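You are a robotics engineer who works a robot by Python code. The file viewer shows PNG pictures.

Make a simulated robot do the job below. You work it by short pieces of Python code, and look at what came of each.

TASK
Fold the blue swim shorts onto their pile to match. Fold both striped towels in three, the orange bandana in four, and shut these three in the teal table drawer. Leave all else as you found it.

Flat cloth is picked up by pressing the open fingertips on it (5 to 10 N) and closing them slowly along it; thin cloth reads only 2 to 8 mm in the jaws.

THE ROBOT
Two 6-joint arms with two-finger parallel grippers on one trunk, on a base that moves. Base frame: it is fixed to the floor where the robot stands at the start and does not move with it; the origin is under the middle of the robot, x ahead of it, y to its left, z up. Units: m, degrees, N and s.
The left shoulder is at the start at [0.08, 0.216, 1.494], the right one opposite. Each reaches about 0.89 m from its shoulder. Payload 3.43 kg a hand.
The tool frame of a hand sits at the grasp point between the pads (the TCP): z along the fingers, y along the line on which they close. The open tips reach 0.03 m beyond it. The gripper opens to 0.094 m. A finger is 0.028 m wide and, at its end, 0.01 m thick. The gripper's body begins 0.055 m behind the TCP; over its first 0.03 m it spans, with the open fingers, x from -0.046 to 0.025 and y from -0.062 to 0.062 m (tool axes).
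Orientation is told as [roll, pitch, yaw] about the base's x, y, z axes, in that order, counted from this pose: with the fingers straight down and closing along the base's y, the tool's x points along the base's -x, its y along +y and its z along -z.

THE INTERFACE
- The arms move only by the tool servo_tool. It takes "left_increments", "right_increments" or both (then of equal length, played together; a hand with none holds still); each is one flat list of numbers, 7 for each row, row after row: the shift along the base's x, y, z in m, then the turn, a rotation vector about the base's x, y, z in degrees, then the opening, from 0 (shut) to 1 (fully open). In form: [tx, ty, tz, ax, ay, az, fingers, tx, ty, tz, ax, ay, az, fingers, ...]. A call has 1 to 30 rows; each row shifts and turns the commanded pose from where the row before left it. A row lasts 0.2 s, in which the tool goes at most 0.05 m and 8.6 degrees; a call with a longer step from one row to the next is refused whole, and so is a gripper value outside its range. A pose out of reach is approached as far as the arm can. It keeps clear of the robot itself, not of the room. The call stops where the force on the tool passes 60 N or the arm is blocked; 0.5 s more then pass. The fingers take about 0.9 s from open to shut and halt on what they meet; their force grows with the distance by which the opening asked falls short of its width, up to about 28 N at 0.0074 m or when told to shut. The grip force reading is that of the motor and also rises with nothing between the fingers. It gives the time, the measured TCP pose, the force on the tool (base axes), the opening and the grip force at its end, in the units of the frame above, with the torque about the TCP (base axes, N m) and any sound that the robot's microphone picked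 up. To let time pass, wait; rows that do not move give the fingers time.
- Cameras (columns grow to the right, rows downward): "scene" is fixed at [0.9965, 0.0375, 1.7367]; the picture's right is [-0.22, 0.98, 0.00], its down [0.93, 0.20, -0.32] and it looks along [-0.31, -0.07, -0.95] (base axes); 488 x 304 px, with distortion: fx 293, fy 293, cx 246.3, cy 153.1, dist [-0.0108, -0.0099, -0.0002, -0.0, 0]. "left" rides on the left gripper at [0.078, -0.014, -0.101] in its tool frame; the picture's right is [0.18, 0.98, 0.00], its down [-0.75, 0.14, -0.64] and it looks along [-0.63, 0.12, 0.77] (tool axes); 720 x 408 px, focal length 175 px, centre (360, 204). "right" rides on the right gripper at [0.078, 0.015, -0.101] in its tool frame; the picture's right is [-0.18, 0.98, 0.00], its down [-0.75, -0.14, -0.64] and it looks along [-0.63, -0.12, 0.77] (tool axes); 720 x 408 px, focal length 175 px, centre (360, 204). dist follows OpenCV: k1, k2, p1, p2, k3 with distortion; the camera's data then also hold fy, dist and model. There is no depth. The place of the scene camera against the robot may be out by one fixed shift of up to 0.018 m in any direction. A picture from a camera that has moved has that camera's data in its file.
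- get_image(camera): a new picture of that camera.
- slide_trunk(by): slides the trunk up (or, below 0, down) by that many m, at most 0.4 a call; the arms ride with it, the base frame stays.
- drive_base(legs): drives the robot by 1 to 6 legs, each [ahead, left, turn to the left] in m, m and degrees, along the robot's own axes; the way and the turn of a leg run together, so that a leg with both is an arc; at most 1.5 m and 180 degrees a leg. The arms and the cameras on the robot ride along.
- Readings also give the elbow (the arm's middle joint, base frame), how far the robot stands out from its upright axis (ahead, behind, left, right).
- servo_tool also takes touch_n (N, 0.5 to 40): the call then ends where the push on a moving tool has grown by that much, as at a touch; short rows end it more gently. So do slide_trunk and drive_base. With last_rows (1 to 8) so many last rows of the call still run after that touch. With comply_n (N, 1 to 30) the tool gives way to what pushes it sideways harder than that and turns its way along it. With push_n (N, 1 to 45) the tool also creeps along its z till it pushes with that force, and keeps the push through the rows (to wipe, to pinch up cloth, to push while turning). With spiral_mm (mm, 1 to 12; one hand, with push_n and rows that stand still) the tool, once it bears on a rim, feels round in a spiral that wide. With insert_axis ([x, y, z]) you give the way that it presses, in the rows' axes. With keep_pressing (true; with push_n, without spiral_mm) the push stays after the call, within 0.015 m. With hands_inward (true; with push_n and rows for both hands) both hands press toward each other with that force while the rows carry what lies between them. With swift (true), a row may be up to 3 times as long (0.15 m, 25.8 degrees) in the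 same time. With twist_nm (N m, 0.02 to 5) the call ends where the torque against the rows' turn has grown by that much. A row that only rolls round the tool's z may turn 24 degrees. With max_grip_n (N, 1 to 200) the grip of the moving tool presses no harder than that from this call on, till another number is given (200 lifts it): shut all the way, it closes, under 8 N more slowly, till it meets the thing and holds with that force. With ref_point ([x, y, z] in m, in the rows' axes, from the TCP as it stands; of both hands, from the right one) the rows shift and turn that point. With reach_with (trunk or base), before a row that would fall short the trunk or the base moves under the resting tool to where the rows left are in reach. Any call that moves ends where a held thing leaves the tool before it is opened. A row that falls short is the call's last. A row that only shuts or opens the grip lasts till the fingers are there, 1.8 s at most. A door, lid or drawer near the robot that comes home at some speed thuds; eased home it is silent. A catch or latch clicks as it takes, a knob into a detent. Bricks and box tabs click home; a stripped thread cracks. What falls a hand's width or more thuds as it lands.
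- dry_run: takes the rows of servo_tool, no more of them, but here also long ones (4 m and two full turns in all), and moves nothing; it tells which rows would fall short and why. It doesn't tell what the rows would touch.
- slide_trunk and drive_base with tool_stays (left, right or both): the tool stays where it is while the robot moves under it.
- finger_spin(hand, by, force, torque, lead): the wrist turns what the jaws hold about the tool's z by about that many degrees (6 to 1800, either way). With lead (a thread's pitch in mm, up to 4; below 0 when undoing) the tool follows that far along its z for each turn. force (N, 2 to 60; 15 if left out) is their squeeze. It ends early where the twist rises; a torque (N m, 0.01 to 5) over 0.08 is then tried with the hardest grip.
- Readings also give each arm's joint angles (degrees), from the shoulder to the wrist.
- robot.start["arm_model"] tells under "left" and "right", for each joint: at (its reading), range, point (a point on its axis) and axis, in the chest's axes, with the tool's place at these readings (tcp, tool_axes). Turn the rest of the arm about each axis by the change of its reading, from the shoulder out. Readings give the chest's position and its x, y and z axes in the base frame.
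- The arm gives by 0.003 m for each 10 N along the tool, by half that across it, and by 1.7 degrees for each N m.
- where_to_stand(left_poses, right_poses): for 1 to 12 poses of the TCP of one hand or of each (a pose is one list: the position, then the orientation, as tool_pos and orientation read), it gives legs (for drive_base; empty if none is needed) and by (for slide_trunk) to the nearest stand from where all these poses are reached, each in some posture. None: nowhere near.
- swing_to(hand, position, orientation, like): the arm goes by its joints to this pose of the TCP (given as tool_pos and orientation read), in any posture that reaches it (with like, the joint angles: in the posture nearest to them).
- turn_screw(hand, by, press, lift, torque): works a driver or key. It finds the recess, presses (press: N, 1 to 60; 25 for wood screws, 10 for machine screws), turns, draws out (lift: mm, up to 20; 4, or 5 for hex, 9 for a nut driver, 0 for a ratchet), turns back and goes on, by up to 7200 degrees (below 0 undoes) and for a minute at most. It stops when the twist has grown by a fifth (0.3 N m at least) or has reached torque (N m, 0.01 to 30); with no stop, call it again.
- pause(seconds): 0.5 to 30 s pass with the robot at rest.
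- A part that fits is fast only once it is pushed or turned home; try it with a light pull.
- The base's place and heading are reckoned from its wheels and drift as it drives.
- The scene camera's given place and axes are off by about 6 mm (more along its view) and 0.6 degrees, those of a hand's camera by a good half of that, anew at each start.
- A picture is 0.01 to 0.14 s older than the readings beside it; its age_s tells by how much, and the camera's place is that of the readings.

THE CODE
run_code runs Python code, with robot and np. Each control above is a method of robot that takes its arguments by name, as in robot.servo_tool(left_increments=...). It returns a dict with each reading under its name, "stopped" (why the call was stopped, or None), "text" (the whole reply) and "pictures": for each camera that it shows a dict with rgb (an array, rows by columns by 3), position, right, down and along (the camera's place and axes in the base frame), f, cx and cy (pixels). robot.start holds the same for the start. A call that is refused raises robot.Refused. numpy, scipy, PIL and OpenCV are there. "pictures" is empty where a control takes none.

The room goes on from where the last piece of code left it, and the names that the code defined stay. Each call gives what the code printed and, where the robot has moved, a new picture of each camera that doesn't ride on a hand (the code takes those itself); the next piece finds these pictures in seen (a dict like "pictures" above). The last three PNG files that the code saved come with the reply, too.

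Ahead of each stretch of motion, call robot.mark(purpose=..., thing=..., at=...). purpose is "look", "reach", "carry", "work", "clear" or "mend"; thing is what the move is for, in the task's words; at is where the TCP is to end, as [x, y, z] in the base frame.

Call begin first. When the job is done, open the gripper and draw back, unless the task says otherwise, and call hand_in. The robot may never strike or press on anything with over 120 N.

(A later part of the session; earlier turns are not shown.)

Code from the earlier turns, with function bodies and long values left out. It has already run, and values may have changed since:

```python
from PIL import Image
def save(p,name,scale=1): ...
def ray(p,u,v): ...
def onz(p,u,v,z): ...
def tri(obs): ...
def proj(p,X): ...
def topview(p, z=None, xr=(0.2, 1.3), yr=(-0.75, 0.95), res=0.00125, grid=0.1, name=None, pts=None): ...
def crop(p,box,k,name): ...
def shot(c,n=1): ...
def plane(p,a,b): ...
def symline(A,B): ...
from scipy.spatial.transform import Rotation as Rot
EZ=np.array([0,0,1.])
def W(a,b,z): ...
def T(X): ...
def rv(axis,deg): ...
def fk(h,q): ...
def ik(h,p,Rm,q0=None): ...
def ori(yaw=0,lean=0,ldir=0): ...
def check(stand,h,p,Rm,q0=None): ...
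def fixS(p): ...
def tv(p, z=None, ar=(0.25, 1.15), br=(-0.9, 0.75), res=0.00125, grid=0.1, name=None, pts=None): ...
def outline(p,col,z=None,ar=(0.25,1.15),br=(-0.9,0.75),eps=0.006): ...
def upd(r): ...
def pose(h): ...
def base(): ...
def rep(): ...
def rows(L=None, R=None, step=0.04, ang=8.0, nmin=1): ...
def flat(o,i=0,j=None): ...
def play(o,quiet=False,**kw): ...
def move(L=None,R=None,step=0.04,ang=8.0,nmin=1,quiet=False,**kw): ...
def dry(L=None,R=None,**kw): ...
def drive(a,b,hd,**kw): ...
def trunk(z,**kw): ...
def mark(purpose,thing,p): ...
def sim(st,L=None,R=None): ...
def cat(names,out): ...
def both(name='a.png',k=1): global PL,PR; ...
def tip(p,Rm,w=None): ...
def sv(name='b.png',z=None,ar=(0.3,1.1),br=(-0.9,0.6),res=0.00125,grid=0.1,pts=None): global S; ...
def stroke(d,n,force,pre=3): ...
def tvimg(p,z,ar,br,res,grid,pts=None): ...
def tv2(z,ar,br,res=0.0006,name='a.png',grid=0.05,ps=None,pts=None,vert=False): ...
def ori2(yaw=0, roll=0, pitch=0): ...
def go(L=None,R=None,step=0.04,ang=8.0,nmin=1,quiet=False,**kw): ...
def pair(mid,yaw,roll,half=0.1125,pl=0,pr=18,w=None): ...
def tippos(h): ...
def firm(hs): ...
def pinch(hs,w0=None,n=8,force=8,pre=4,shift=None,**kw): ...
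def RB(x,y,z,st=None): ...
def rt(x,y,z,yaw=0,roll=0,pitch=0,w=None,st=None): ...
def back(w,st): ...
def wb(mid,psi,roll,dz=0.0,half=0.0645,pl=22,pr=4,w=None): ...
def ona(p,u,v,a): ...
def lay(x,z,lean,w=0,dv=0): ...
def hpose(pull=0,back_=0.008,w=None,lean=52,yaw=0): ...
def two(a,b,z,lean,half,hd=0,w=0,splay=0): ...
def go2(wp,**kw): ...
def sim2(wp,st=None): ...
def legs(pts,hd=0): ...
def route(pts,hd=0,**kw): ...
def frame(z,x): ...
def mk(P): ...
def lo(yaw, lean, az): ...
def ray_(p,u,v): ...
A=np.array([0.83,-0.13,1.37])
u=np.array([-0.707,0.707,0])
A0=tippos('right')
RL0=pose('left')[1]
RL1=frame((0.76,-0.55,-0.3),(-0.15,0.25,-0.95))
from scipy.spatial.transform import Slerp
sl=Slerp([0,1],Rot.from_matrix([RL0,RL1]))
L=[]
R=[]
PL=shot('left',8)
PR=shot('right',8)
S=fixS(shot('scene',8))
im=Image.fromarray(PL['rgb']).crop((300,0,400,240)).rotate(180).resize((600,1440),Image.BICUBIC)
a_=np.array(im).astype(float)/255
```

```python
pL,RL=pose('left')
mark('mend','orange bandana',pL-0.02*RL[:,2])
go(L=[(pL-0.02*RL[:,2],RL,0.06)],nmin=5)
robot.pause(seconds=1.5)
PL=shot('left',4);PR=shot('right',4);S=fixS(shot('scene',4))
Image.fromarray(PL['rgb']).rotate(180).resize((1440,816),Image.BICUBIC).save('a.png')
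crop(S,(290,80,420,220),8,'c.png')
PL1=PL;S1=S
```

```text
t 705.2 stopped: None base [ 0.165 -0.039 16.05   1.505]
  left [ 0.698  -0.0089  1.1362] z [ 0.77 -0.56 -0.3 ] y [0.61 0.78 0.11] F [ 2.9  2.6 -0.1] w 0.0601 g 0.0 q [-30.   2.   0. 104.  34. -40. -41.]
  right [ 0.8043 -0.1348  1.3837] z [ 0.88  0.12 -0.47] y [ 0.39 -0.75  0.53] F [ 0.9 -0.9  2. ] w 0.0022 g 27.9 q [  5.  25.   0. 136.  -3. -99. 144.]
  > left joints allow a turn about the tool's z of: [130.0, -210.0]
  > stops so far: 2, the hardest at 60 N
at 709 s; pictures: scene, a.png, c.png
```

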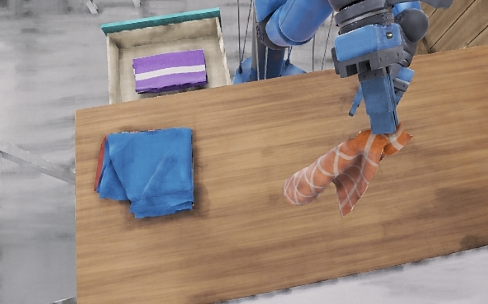

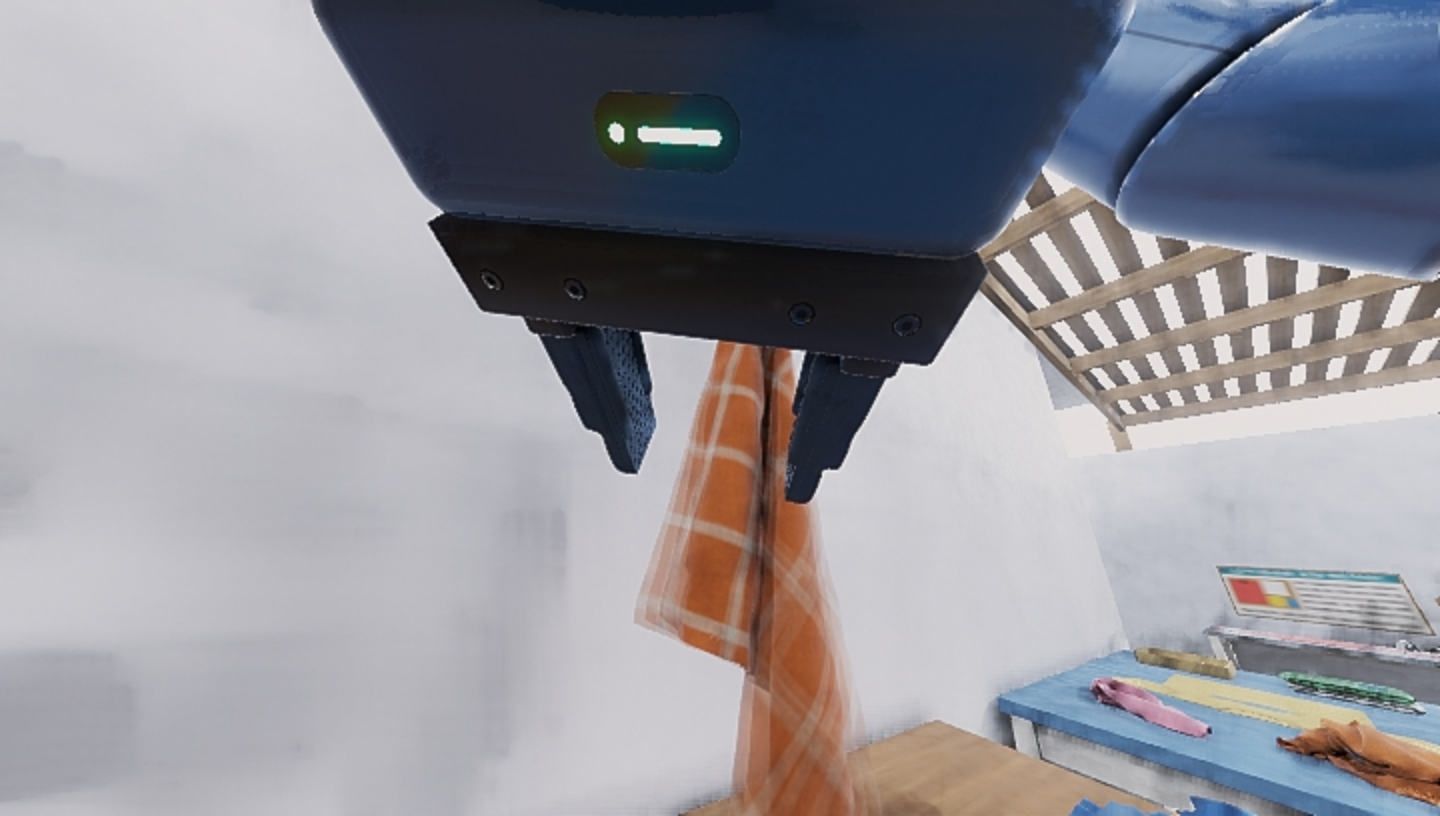

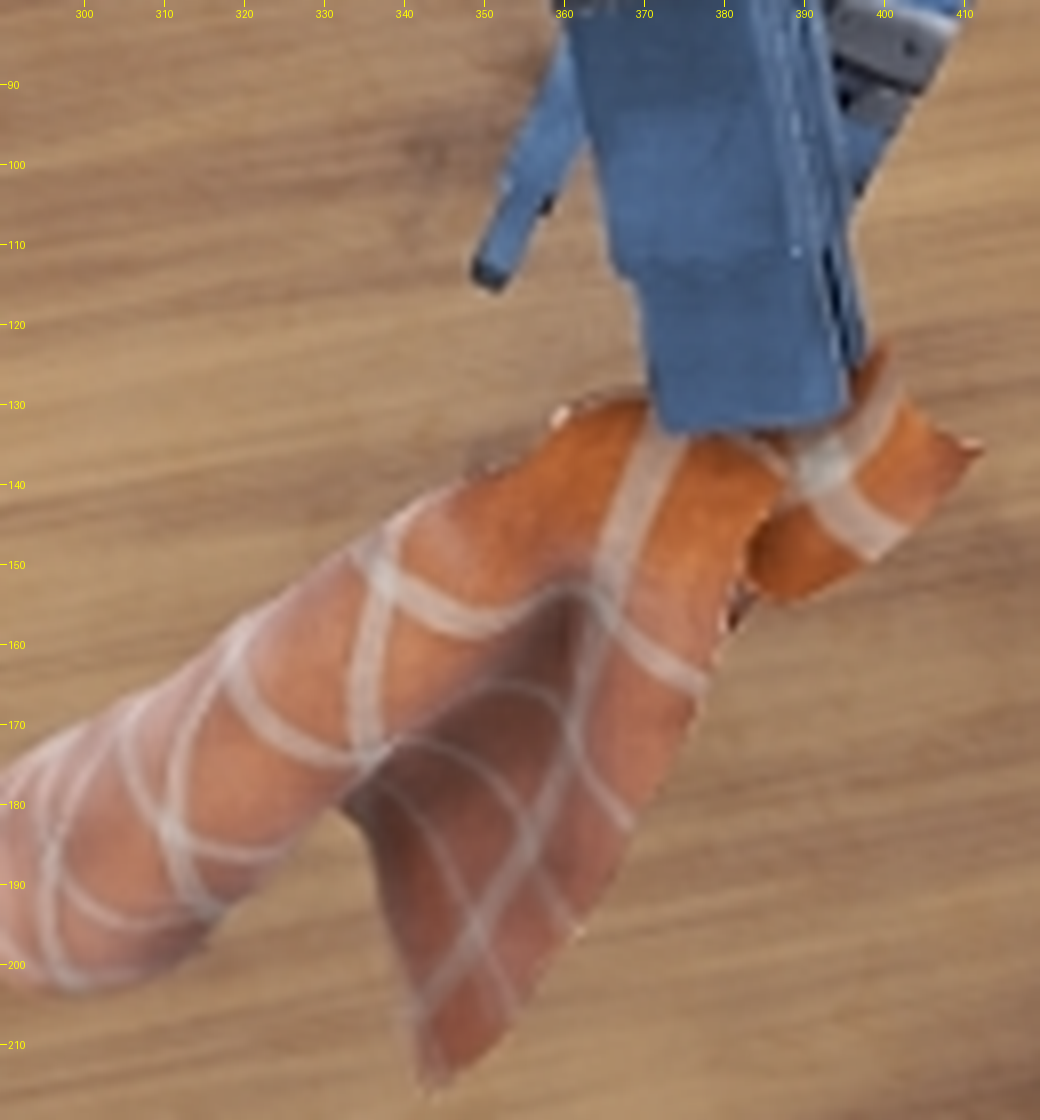

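```python
robot.pause(seconds=4)
PL=shot('left',2);PR=shot('right',2);S=fixS(shot('scene',2))
crop(PL,(270,0,450,250),6,'a.png'); crop(PR,(200,120,420,290),6,'b.png')
crop(S,(270,110,420,230),8,'c.png')
```

```text
at 714 s; pictures: scene, a.png, b.png, c.png
```

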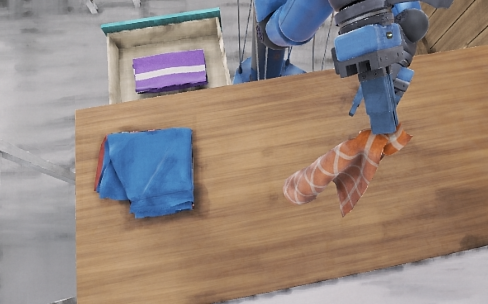

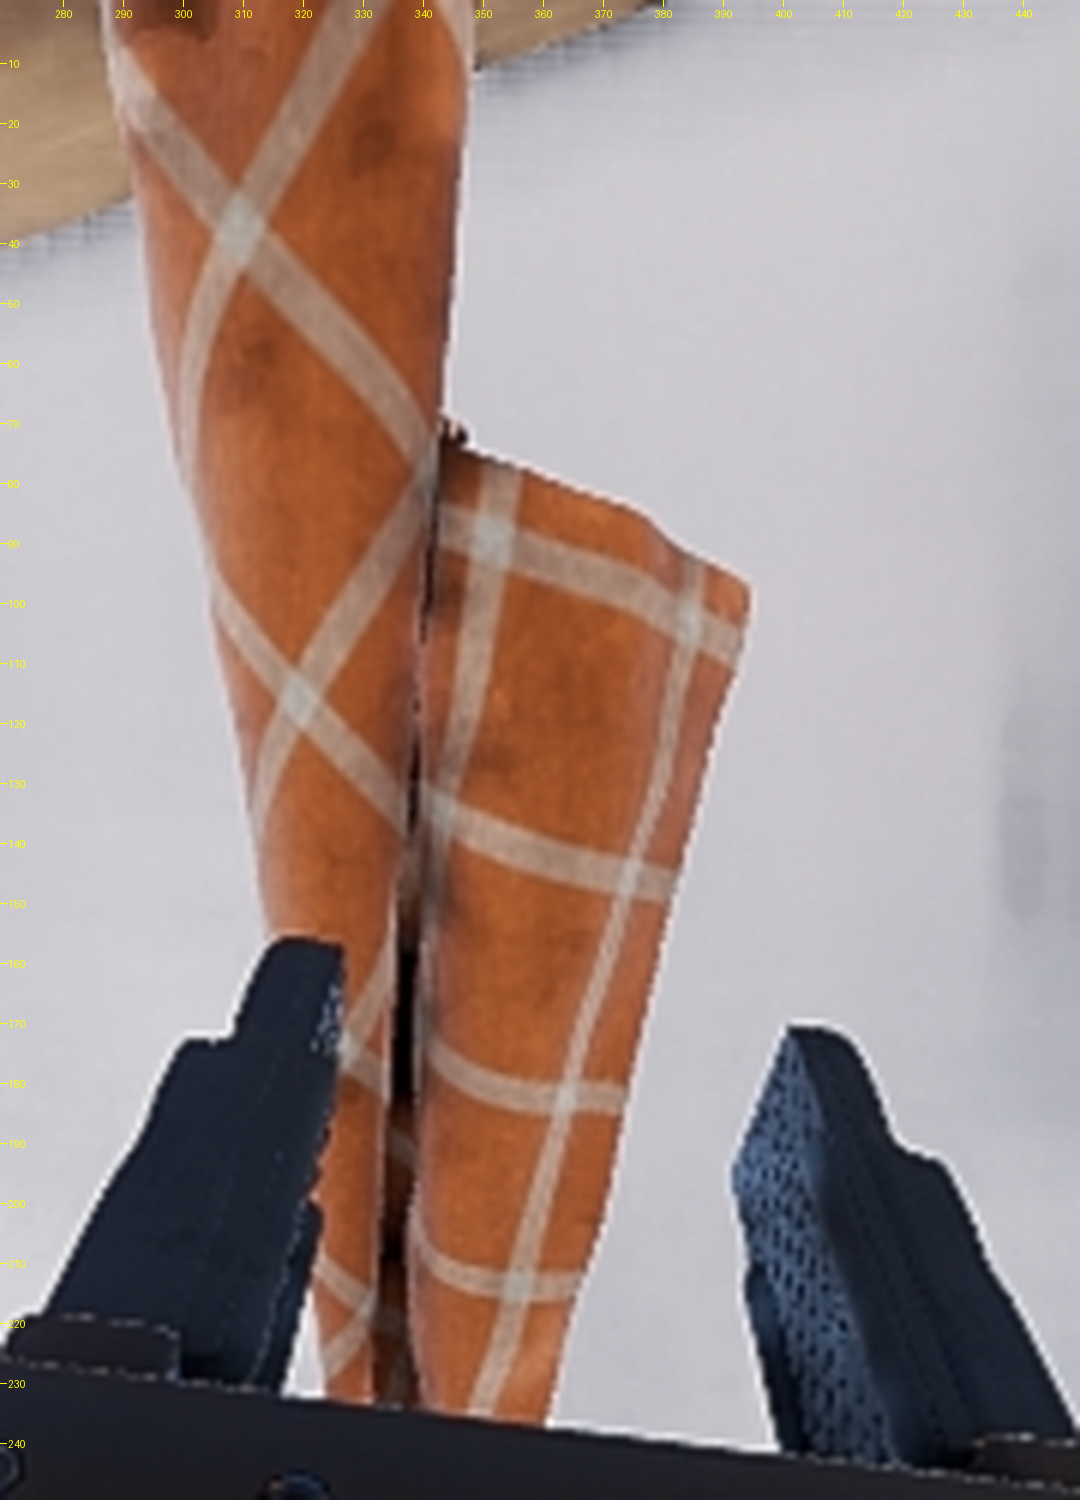

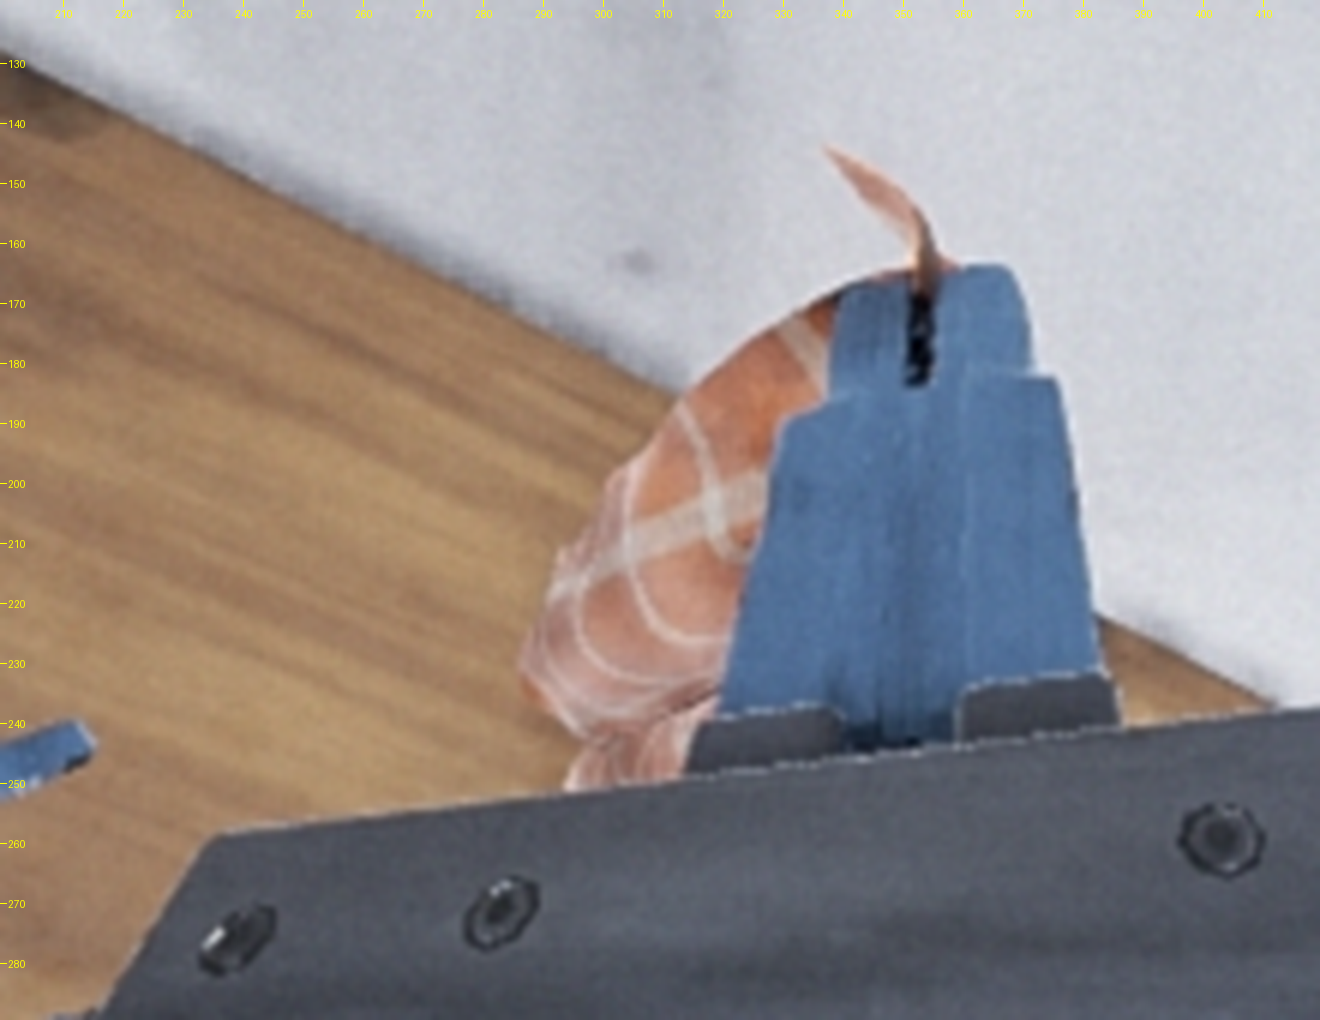

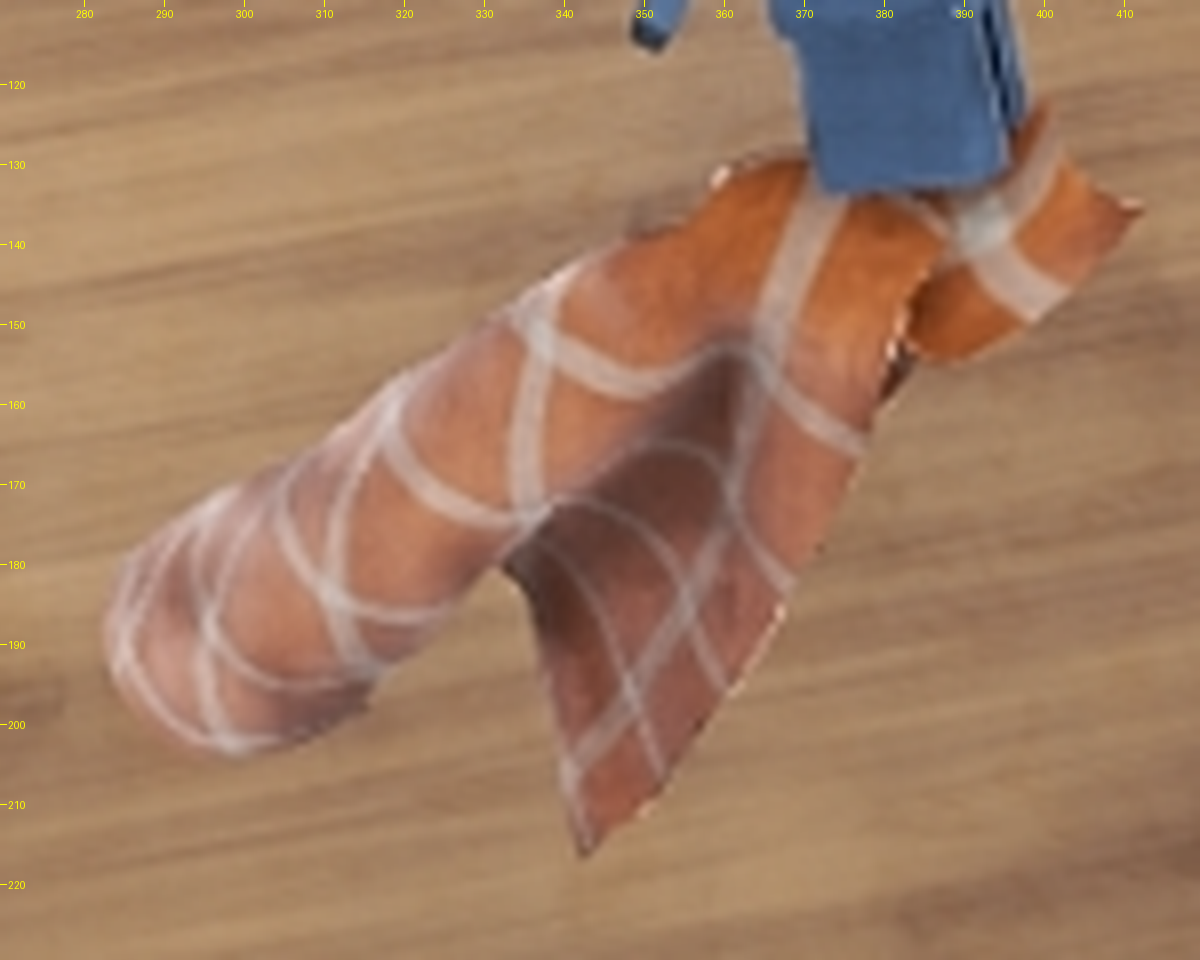

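```python
for o in ([(PL,394,97),(S,342,216)],[(PL,394,97),(PR,287,232)],[(PL,394,97),(PR,293,211)],[(S,342,216),(PR,293,211)],[(S,342,216),(PR,287,232)],[(PL,384,103),(PR,291,218)]):
    X,e=tri(o); print([x[1:] for x in o],T(X).round(3),e)
A=tippos('right')
for nm,p,uv in (('L',PL,(394,97)),('S',S,(342,216))):
    o,d=ray(p,*uv); o=T(o); d=T(d); d/=np.linalg.norm(d)
    for t in (np.arange(0.16,0.36,0.02) if nm=='L' else np.arange(0.55,0.78,0.02)):
        X=o+t*d; print(nm,round(t,2),X.round(3),'distA',np.linalg.norm(X-A).round(3),'S',proj(S,W(*X)).round(0),'L',proj(PL,W(*X)).round(0),'R',proj(PR,W(*X)).round(0))
# depth of the near flap from its plaid
from scipy.optimize import least_squares
px=[(384,103),(374.5,144.5),(363.5,182.5),(355,213.5),(351.5,89),(343,136)]
rs=[(T(ray(PL,*q)[0]),T(ray(PL,*q)[1])/np.linalg.norm(ray(PL,*q)[1])) for q in px]
def res(t):
    P=[o+d*x for (o,d),x in zip(rs,t)]; n=np.linalg.norm
    return [n(P[0]-P[1])-.06,n(P[1]-P[2])-.06,n(P[2]-P[3])-.06,n(P[0]-P[4])-.058,n(P[1]-P[5])-.056,n(P[4]-P[5])-.06,n(P[0]-P[5])-.083,n(P[1]-P[4])-.083,0.3*(n(P[0]-P[3])-.179),0.2*(n(P[0]-A)-0.29)]
for t0 in ([.25,.27,.3,.33,.22,.24],[.25,.27,.3,.33,.29,.3]):
    r=least_squares(res,t0); print(np.round(r.fun,3)); print(np.round([o+d*x for (o,d),x in zip(rs,r.x)],3))
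```

```text
[(394, 97), (342, 216)] [ 0.913 -0.099  1.031] [0.0023, 0.0023]
[(394, 97), (287, 232)] [ 0.824 -0.07   1.045] [0.0158, 0.0158]
[(394, 97), (293, 211)] [ 0.869 -0.073  1.04 ] [0.0015, 0.0015]
[(342, 216), (293, 211)] [ 0.906 -0.061  0.91 ] [0.0007, 0.0007]
[(342, 216), (287, 232)] [ 0.877 -0.054  0.83 ] [0.0322, 0.0322]
[(384, 103), (291, 218)] [ 0.848 -0.078  1.051] [0.0012, 0.0012]
L 0.16 [ 0.739 -0.012  1.065] distA 0.34 S [361. 137.] L [394.  97.] R [232. 250.]
L 0.18 [ 0.757 -0.02   1.061] distA 0.336 S [360. 145.] L [394.  97.] R [243. 244.]
L 0.2 [ 0.774 -0.029  1.058] distA 0.333 S [358. 153.] L [394.  97.] R [252. 238.]
L 0.22 [ 0.792 -0.038  1.055] distA 0.331 S [356. 161.] L [394.  97.] R [261. 232.]
L 0.24 [ 0.81  -0.046  1.051] distA 0.33 S [355. 169.] L [394.  97.] R [270. 227.]
L 0.26 [ 0.828 -0.055  1.048] distA 0.331 S [353. 177.] L [394.  97.] R [277. 222.]
L 0.28 [ 0.845 -0.063  1.044] distA 0.333 S [351. 185.] L [394.  97.] R [285. 218.]
L 0.3 [ 0.863 -0.072  1.041] distA 0.335 S [349. 193.] L [394.  97.] R [292. 213.]
L 0.32 [ 0.881 -0.081  1.038] distA 0.34 S [347. 201.] L [394.  97.] R [298. 209.]
L 0.34 [ 0.898 -0.089  1.034] distA 0.345 S [346. 209.] L [394.  97.] R [305. 205.]
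S 0.55 [ 0.922 -0.163  1.216] distA 0.181 S [342. 216.] L [358. 190.] R [358. 184.]
S 0.57 [ 0.921 -0.157  1.197] distA 0.196 S [342. 216.] L [361. 183.] R [352. 187.]
S 0.59 [ 0.92  -0.151  1.178] distA 0.212 S [342. 216.] L [364. 175.] R [345. 189.]
S 0.61 [ 0.919 -0.144  1.159] distA 0.229 S [342. 216.] L [366. 167.] R [340. 192.]
S 0.63 [ 0.918 -0.138  1.14 ] distA 0.246 S [342. 216.] L [369. 158.] R [335. 194.]
S 0.65 [ 0.917 -0.131  1.121] distA 0.263 S [342. 216.] L [373. 149.] R [330. 196.]
S 0.67 [ 0.916 -0.125  1.102] distA 0.281 S [342. 216.] L [376. 139.] R [325. 197.]
S 0.69 [ 0.915 -0.119  1.083] distA 0.299 S [342. 216.] L [380. 129.] R [321. 199.]
S 0.71 [ 0.914 -0.112  1.064] distA 0.317 S [342. 216.] L [384. 118.] R [317. 201.]
S 0.73 [ 0.913 -0.106  1.046] distA 0.335 S [342. 216.] L [388. 106.] R [314. 202.]
S 0.75 [ 0.912 -0.1    1.027] distA 0.354 S [342. 216.] L [392.  94.] R [310. 204.]
S 0.77 [ 0.911 -0.093  1.008] distA 0.373 S [342. 216.] L [397.  80.] R [307. 205.]
[ 0.     0.002 -0.    -0.     0.    -0.001 -0.    -0.002  0.     0.007]
[[ 0.861 -0.086  1.049]
 [ 0.85  -0.09   1.108]
 [ 0.829 -0.092  1.166]
 [ 0.827 -0.103  1.225]
 [ 0.808 -0.108  1.04 ]
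 [ 0.8   -0.113  1.098]]
[-0.001  0.001  0.     0.001 -0.002  0.004  0.    -0.002 -0.001  0.006]
[[ 0.821 -0.065  1.055]
 [ 0.841 -0.084  1.107]
 [ 0.83  -0.092  1.166]
 [ 0.828 -0.104  1.226]
 [ 0.825 -0.12   1.036]
 [ 0.827 -0.135  1.099]]
at 714 s; pictures: none, as the robot has not moved
```

```python
A0=tippos('right'); RR0=pose('right')[1]
Dc=np.array([0.914,-0.109,1.05]); Bc=np.array([0.869,-0.073,1.04])
for ang in (70,85,100):
  for A1 in ((0.70,-0.02,1.35),(0.66,0.0,1.33),(0.75,0.02,1.33)):
    A1=np.array(A1); Rz=rv(EZ,ang)
    R=[tip(A0+(A1-A0)*s,rv(EZ,ang*s)@RR0,0) for s in (0.5,1)]
    t=robot.dry_run(**flat(rows(None,R)))['text']
    print(ang,A1,(A1+Rz@(Dc-A0)).round(3),t[:160])
print(base())
```

```text
70 [ 0.7  -0.02  1.35] [0.708 0.066 1.03 ] every row is in reach
70 [0.66 0.   1.33] [0.668 0.086 1.01 ] every row is in reach
70 [0.75 0.02 1.33] [0.758 0.106 1.01 ] every row is in reach
85 [ 0.7  -0.02  1.35] [0.685 0.065 1.03 ] every row is in reach
85 [0.66 0.   1.33] [0.645 0.085 1.01 ] every row is in reach
85 [0.75 0.02 1.33] [0.735 0.105 1.01 ] every row is in reach
100 [ 0.7  -0.02  1.35] [0.664 0.058 1.03 ] right hand would fall short: row 13, 14 (row 13: joint 5 at its end (1 is at the shoulder); short by 0.009 m and 8.0 degrees; no clear posture reaches the last 
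100 [0.66 0.   1.33] [0.624 0.078 1.01 ] right hand would fall short: row 13, 14 (row 13: joint 5 at its end (1 is at the shoulder); short by 0.009 m and 6.0 degrees; no clear posture reaches the last 
100 [0.75 0.02 1.33] [0.714 0.098 1.01 ] right hand would fall short: row 14 (row 14: joint 5 at its end (1 is at the shoulder); short by 0.004 m and 4.0 degrees; no clear posture reaches the last pose
[ 0.1646 -0.0389 16.05    1.5052]
at 714 s; pictures: scene
```

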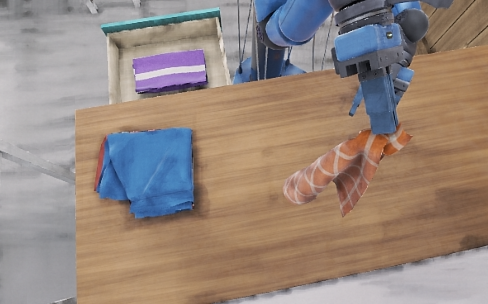

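```python
A1=np.array([0.70,-0.04,1.36]); ang=85
def lg(az,pit):
    z=np.array([np.cos(np.radians(az))*np.cos(np.radians(pit)),np.sin(np.radians(az))*np.cos(np.radians(pit)),-np.sin(np.radians(pit))]); return frame(z,(0,0,-1))
L=[tip((0.67,0.07,1.10),lg(-52,17),0.055),tip((0.665,0.12,1.07),lg(-68,16),0.05),tip((0.67,0.13,1.06),lg(-78,15),0.045),tip((0.67,0.125,1.06),lg(-82,15),0.045)]
R=[tip(A0+(A1-A0)*s,rv(EZ,ang*s2)@RR0,0) for s,s2 in ((0.08,0.15),(0.45,0.5),(0.88,0.87),(1,1))]
sim(base(),L[-1:],R[-1:])
mark('mend','orange bandana',L[-1][0])
go(L,R,step=0.025,ang=6,nmin=4)
robot.pause(seconds=3)
PL=shot('left',2);PR=shot('right',2);S=fixS(shot('scene',2))
crop(PL,(260,0,480,250),6,'a.png'); save(S,'c.png',3)
```

```text
left [0.666 0.154 1.068] [   3.   22.    0.   63.   74. -100.  -97.] err 0.0 elbow [0.34 0.25 1.18]
right [ 0.701 -0.066  1.374] [  19.   30.    0.  119.   80. -115.  108.] err 0.0067 elbow [ 0.51 -0.24  1.21]
Traceback (most recent call last):
  File "code181", line 9, in <module>
    go(L,R,step=0.025,ang=6,nmin=4)
    ~~^^^^^^^^^^^^^^^^^^^^^^^^^^^^^
  File "code34", line 10, in go
    if 'every row is in reach' not in t: raise RuntimeError('not moved: '+t)
                                         ^^^^^^^^^^^^^^^^^^^^^^^^^^^^^^^^^^^
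RuntimeError: not moved: right hand would fall short: row 20 (row 20: joint 5 at its end (1 is at the shoulder); short by 0.003 m and 3.0 degrees; no clear posture reaches the last pose from here; it does with the base -0.1 m ahead and 0.0 to the left; it does with the tool turned by [9.0, 9.0, 8.0] degrees about the base axes; with reach_with the robot looks for a place from which the rows are in reach)
at 714 s; pictures: scene
```

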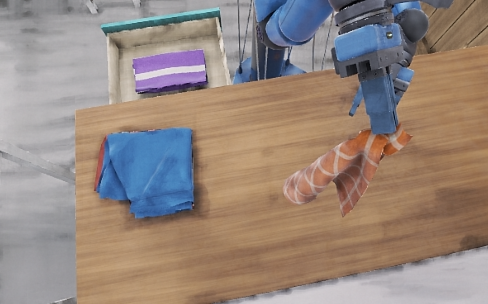

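```python
A1=np.array([0.68,-0.01,1.345]); ang=79
print(A1+rv(EZ,ang)@(Dc-A0))
L=[tip((0.66,0.08,1.10),lg(-52,17),0.055),tip((0.655,0.14,1.06),lg(-68,16),0.05),tip((0.66,0.155,1.045),lg(-79,16),0.045),tip((0.665,0.15,1.042),lg(-84,16),0.045)]
R=[tip(A0+(A1-A0)*s,rv(EZ,ang*s2)@RR0,0) for s,s2 in ((0.08,0.15),(0.45,0.5),(0.88,0.87),(1,1))]
sim(base(),L[-1:],R[-1:])
mark('mend','orange bandana',L[-1][0])
go(L,R,step=0.025,ang=6,nmin=4)
robot.pause(seconds=3)
PL=shot('left',2);PR=shot('right',2);S=fixS(shot('scene',2))
crop(PL,(260,0,480,250),6,'a.png'); save(S,'c.png',3)
```

```text
[0.6741 0.0761 1.0253]
left [0.662 0.179 1.05 ] [   6.   25.    0.   56.   71. -102. -103.] err 0.0 elbow [0.36 0.26 1.19]
right [ 0.679 -0.036  1.359] [  15.   25.    0.  127.   73. -112.  112.] err 0.0 elbow [ 0.49 -0.22  1.19]
t 718.0 stopped: None base [ 0.165 -0.039 16.05   1.505]
  left [0.6629 0.1794 1.0494] z [ 0.1  -0.96 -0.27] y [ 0.99  0.11 -0.  ] F [-0.5 -0.8 -2.3] w 0.0454 g 0.0 q [   6.   24.    0.   57.   72. -103. -103.]
  right [ 0.68   -0.036   1.3595] z [ 0.05  0.88 -0.47] y [0.81 0.24 0.53] F [ 3.5 -2.5  0.3] w 0.0022 g 28.0 q [  15.   25.    0.  128.   73. -113.  113.]
  > left joints allow a turn about the tool's z of: [70.0, -270.0]
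  > right joints allow a turn about the tool's z of: [60.0, -280.0]
  > stops so far: 2, the hardest at 60 N
at 721 s; pictures: scene, a.png, c.png
```

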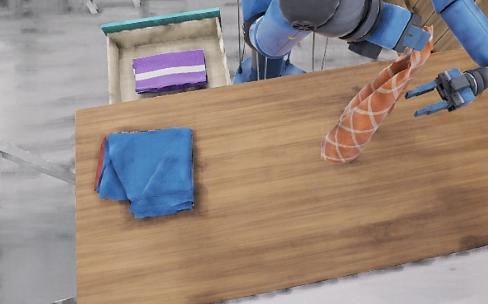

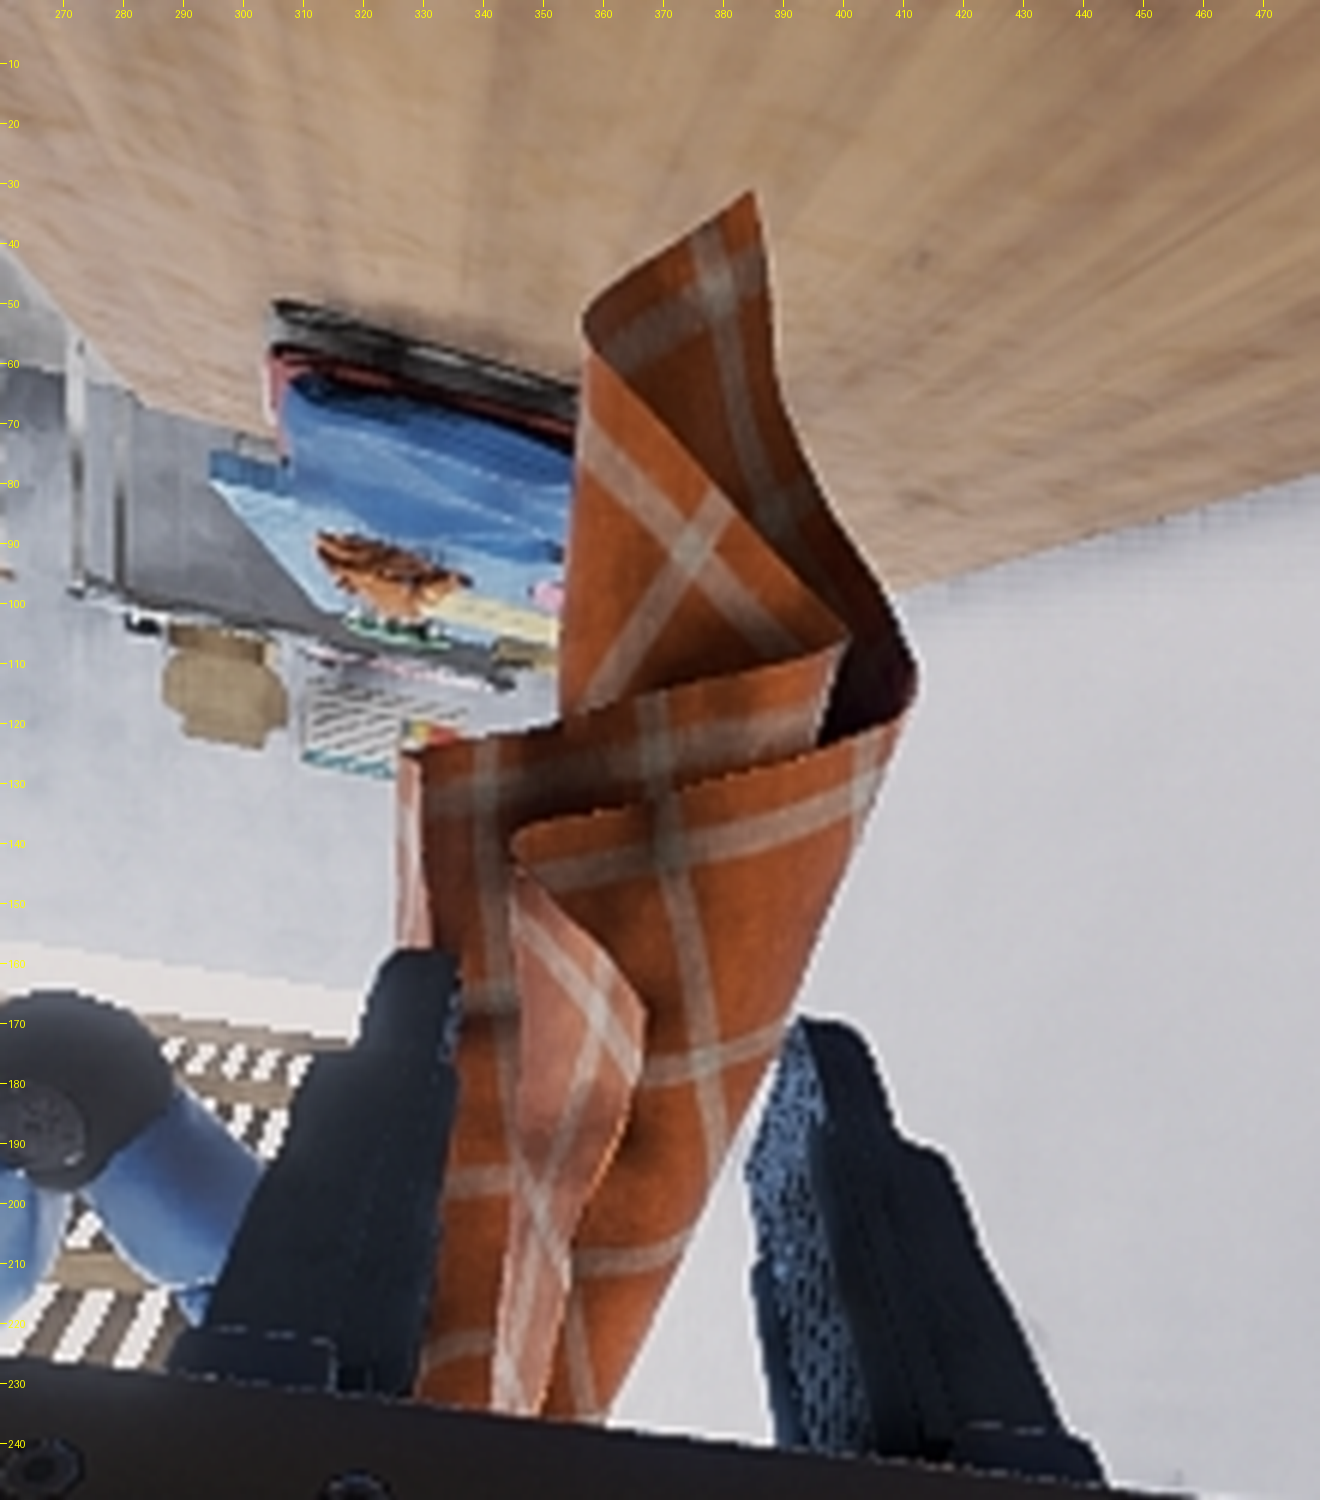

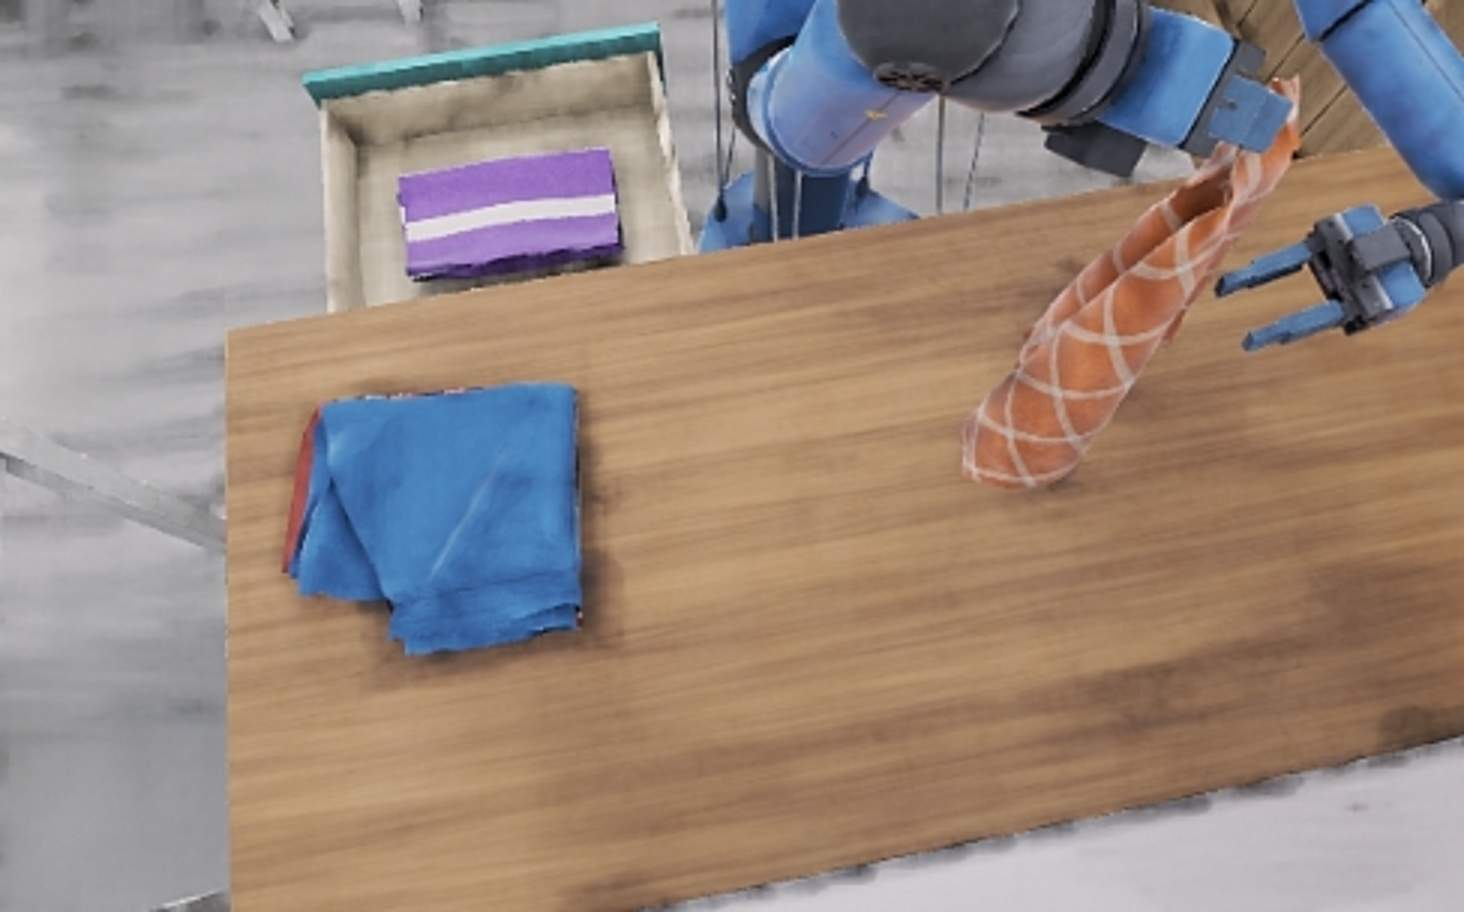

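```python
PL=shot('left',2);S=fixS(shot('scene',3))
crop(S,(360,70,430,140),14,'c.png'); crop(PL,(310,110,420,240),9,'a.png')
X,e=tri([(PL,367,168),(S,390.5,113.5)]); print(T(X),e)
A=tippos('right')
for uv in ((367,168),(345,139),(359,166),(348,200)):
    o,d=ray(PL,*uv); o=T(o); d=T(d); d/=np.linalg.norm(d)
    for t in np.arange(0.19,0.30,0.02):
        X=o+t*d; print(uv,round(t,2),X.round(3),'distA',np.linalg.norm(X-A).round(3),'S',proj(S,W(*X)).round(0))
print(proj(S,W(*tippos('left'))),tippos('left'))
```

```text
[0.6825 0.0929 1.0453] [0.0006, 0.0006]
(367, 168) 0.19 [0.678 0.114 1.041] distA 0.329 S [397. 112.]
(367, 168) 0.21 [0.683 0.095 1.045] distA 0.318 S [391. 114.]
(367, 168) 0.23 [0.687 0.076 1.049] distA 0.309 S [386. 116.]
(367, 168) 0.25 [0.692 0.057 1.053] distA 0.3 S [380. 118.]
(367, 168) 0.27 [0.696 0.038 1.057] distA 0.293 S [374. 120.]
(367, 168) 0.29 [0.701 0.019 1.061] distA 0.287 S [368. 122.]
(345, 139) 0.19 [0.651 0.106 1.016] distA 0.35 S [387. 107.]
(345, 139) 0.21 [0.653 0.086 1.018] distA 0.342 S [380. 109.]
(345, 139) 0.23 [0.655 0.067 1.019] distA 0.336 S [374. 110.]
(345, 139) 0.25 [0.657 0.047 1.021] distA 0.33 S [367. 112.]
(345, 139) 0.27 [0.659 0.027 1.022] distA 0.326 S [360. 114.]
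(345, 139) 0.29 [0.66  0.007 1.024] distA 0.323 S [354. 115.]
(359, 166) 0.19 [0.669 0.112 1.04 ] distA 0.329 S [395. 109.]
(359, 166) 0.21 [0.673 0.093 1.044] distA 0.318 S [389. 111.]
(359, 166) 0.23 [0.677 0.074 1.048] distA 0.309 S [383. 112.]
(359, 166) 0.25 [0.681 0.054 1.052] distA 0.3 S [377. 114.]
(359, 166) 0.27 [0.684 0.035 1.056] distA 0.293 S [371. 116.]
(359, 166) 0.29 [0.688 0.016 1.06 ] distA 0.287 S [365. 118.]
(348, 200) 0.19 [0.662 0.122 1.076] distA 0.3 S [405.  99.]
(348, 200) 0.21 [0.665 0.104 1.084] distA 0.285 S [400. 100.]
(348, 200) 0.23 [0.668 0.086 1.092] distA 0.271 S [395. 101.]
(348, 200) 0.25 [0.671 0.068 1.1  ] distA 0.258 S [390. 101.]
(348, 200) 0.27 [0.674 0.049 1.107] distA 0.245 S [384. 102.]
(348, 200) 0.29 [0.677 0.031 1.115] distA 0.234 S [379. 103.]
[408.4296 105.3656] [0.6659 0.1507 1.0412]
at 721 s; pictures: c.png, a.png
```

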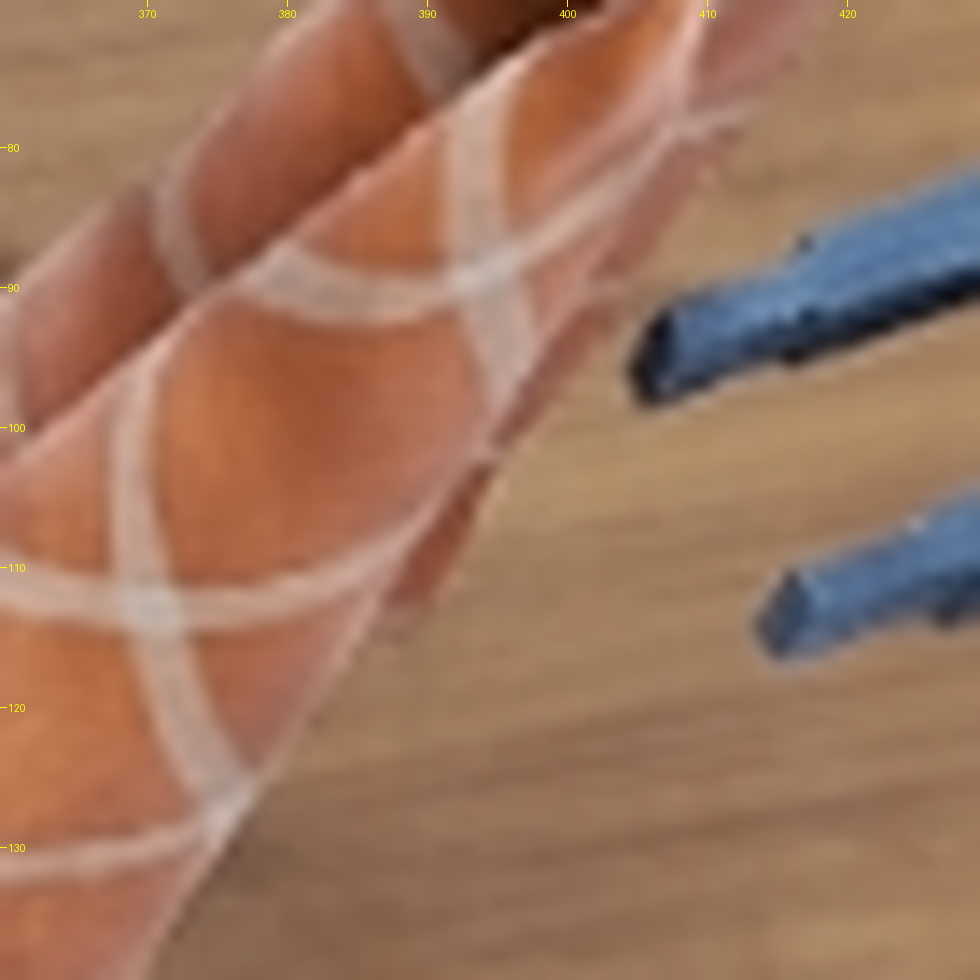

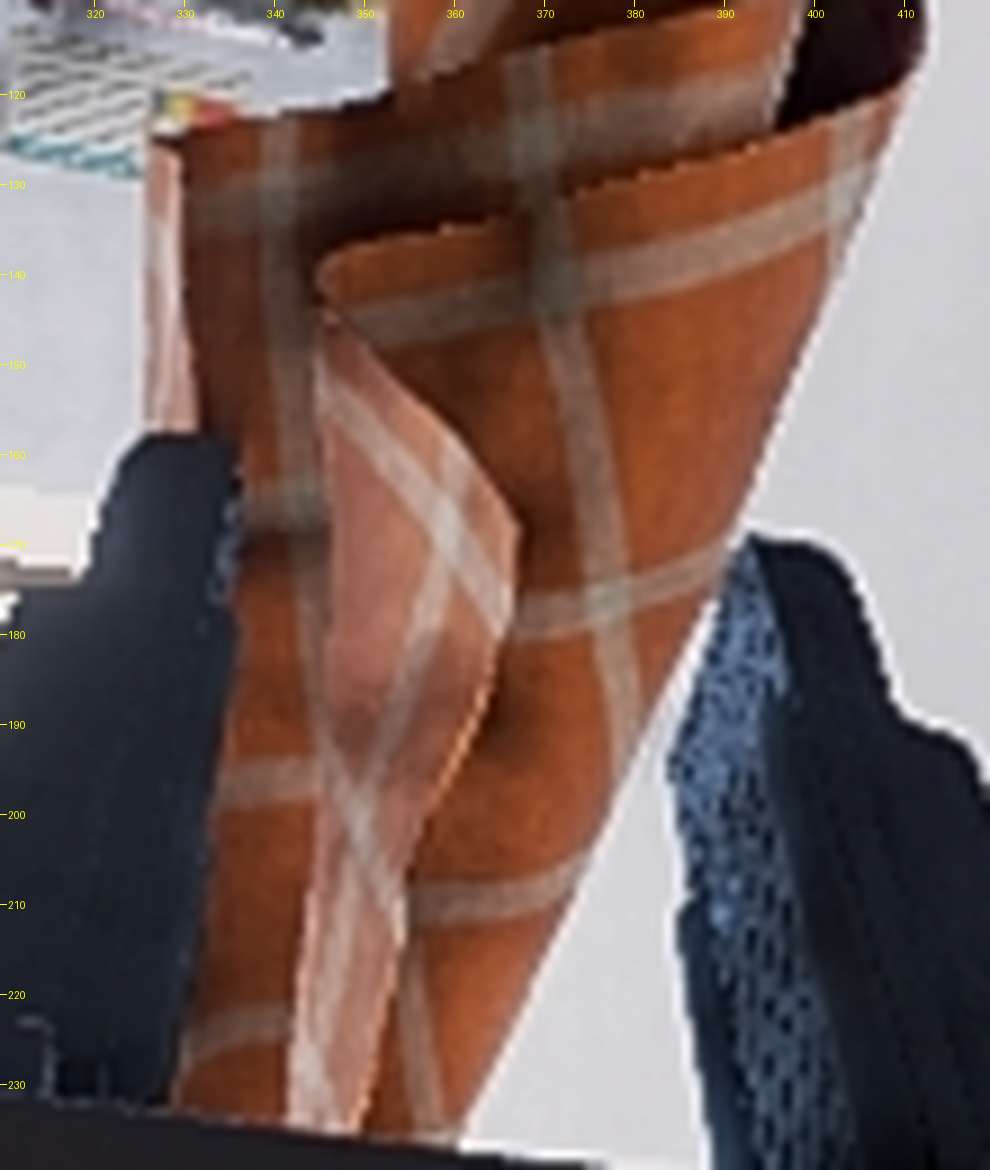

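```python
PLc=PL
L=[tip((0.677,0.105,1.052),lg(-90,14),0.04),tip((0.675,0.072,1.052),lg(-93,13),0.036)]
mark('reach','orange bandana',L[-1][0])
go(L=L,step=0.015)
PL=shot('left',3);S=fixS(shot('scene',3))
crop(S,(350,70,430,140),12,'c.png'); crop(PL,(310,90,420,240),8,'a.png')
```

```text
t 723.2 stopped: None base [ 0.165 -0.039 16.05   1.505]
  left [0.6757 0.1013 1.059 ] z [-0.06 -0.97 -0.23] y [ 1.   -0.06 -0.  ] F [ 0.2 -2.5 -1.7] w 0.0353 g 0.0 q [  -4.   30.    0.   48.   74. -102. -105.]
  right [ 0.6797 -0.0362  1.3596] z [ 0.05  0.88 -0.47] y [0.81 0.24 0.53] F [ 3.2 -3.2  0.3] w 0.0022 g 28.0 q [  15.   25.    0.  128.   73. -113.  113.]
  > left joints allow a turn about the tool's z of: [60.0, -270.0]
  > stops so far: 2, the hardest at 60 N
at 723 s; pictures: scene, c.png, a.png
```

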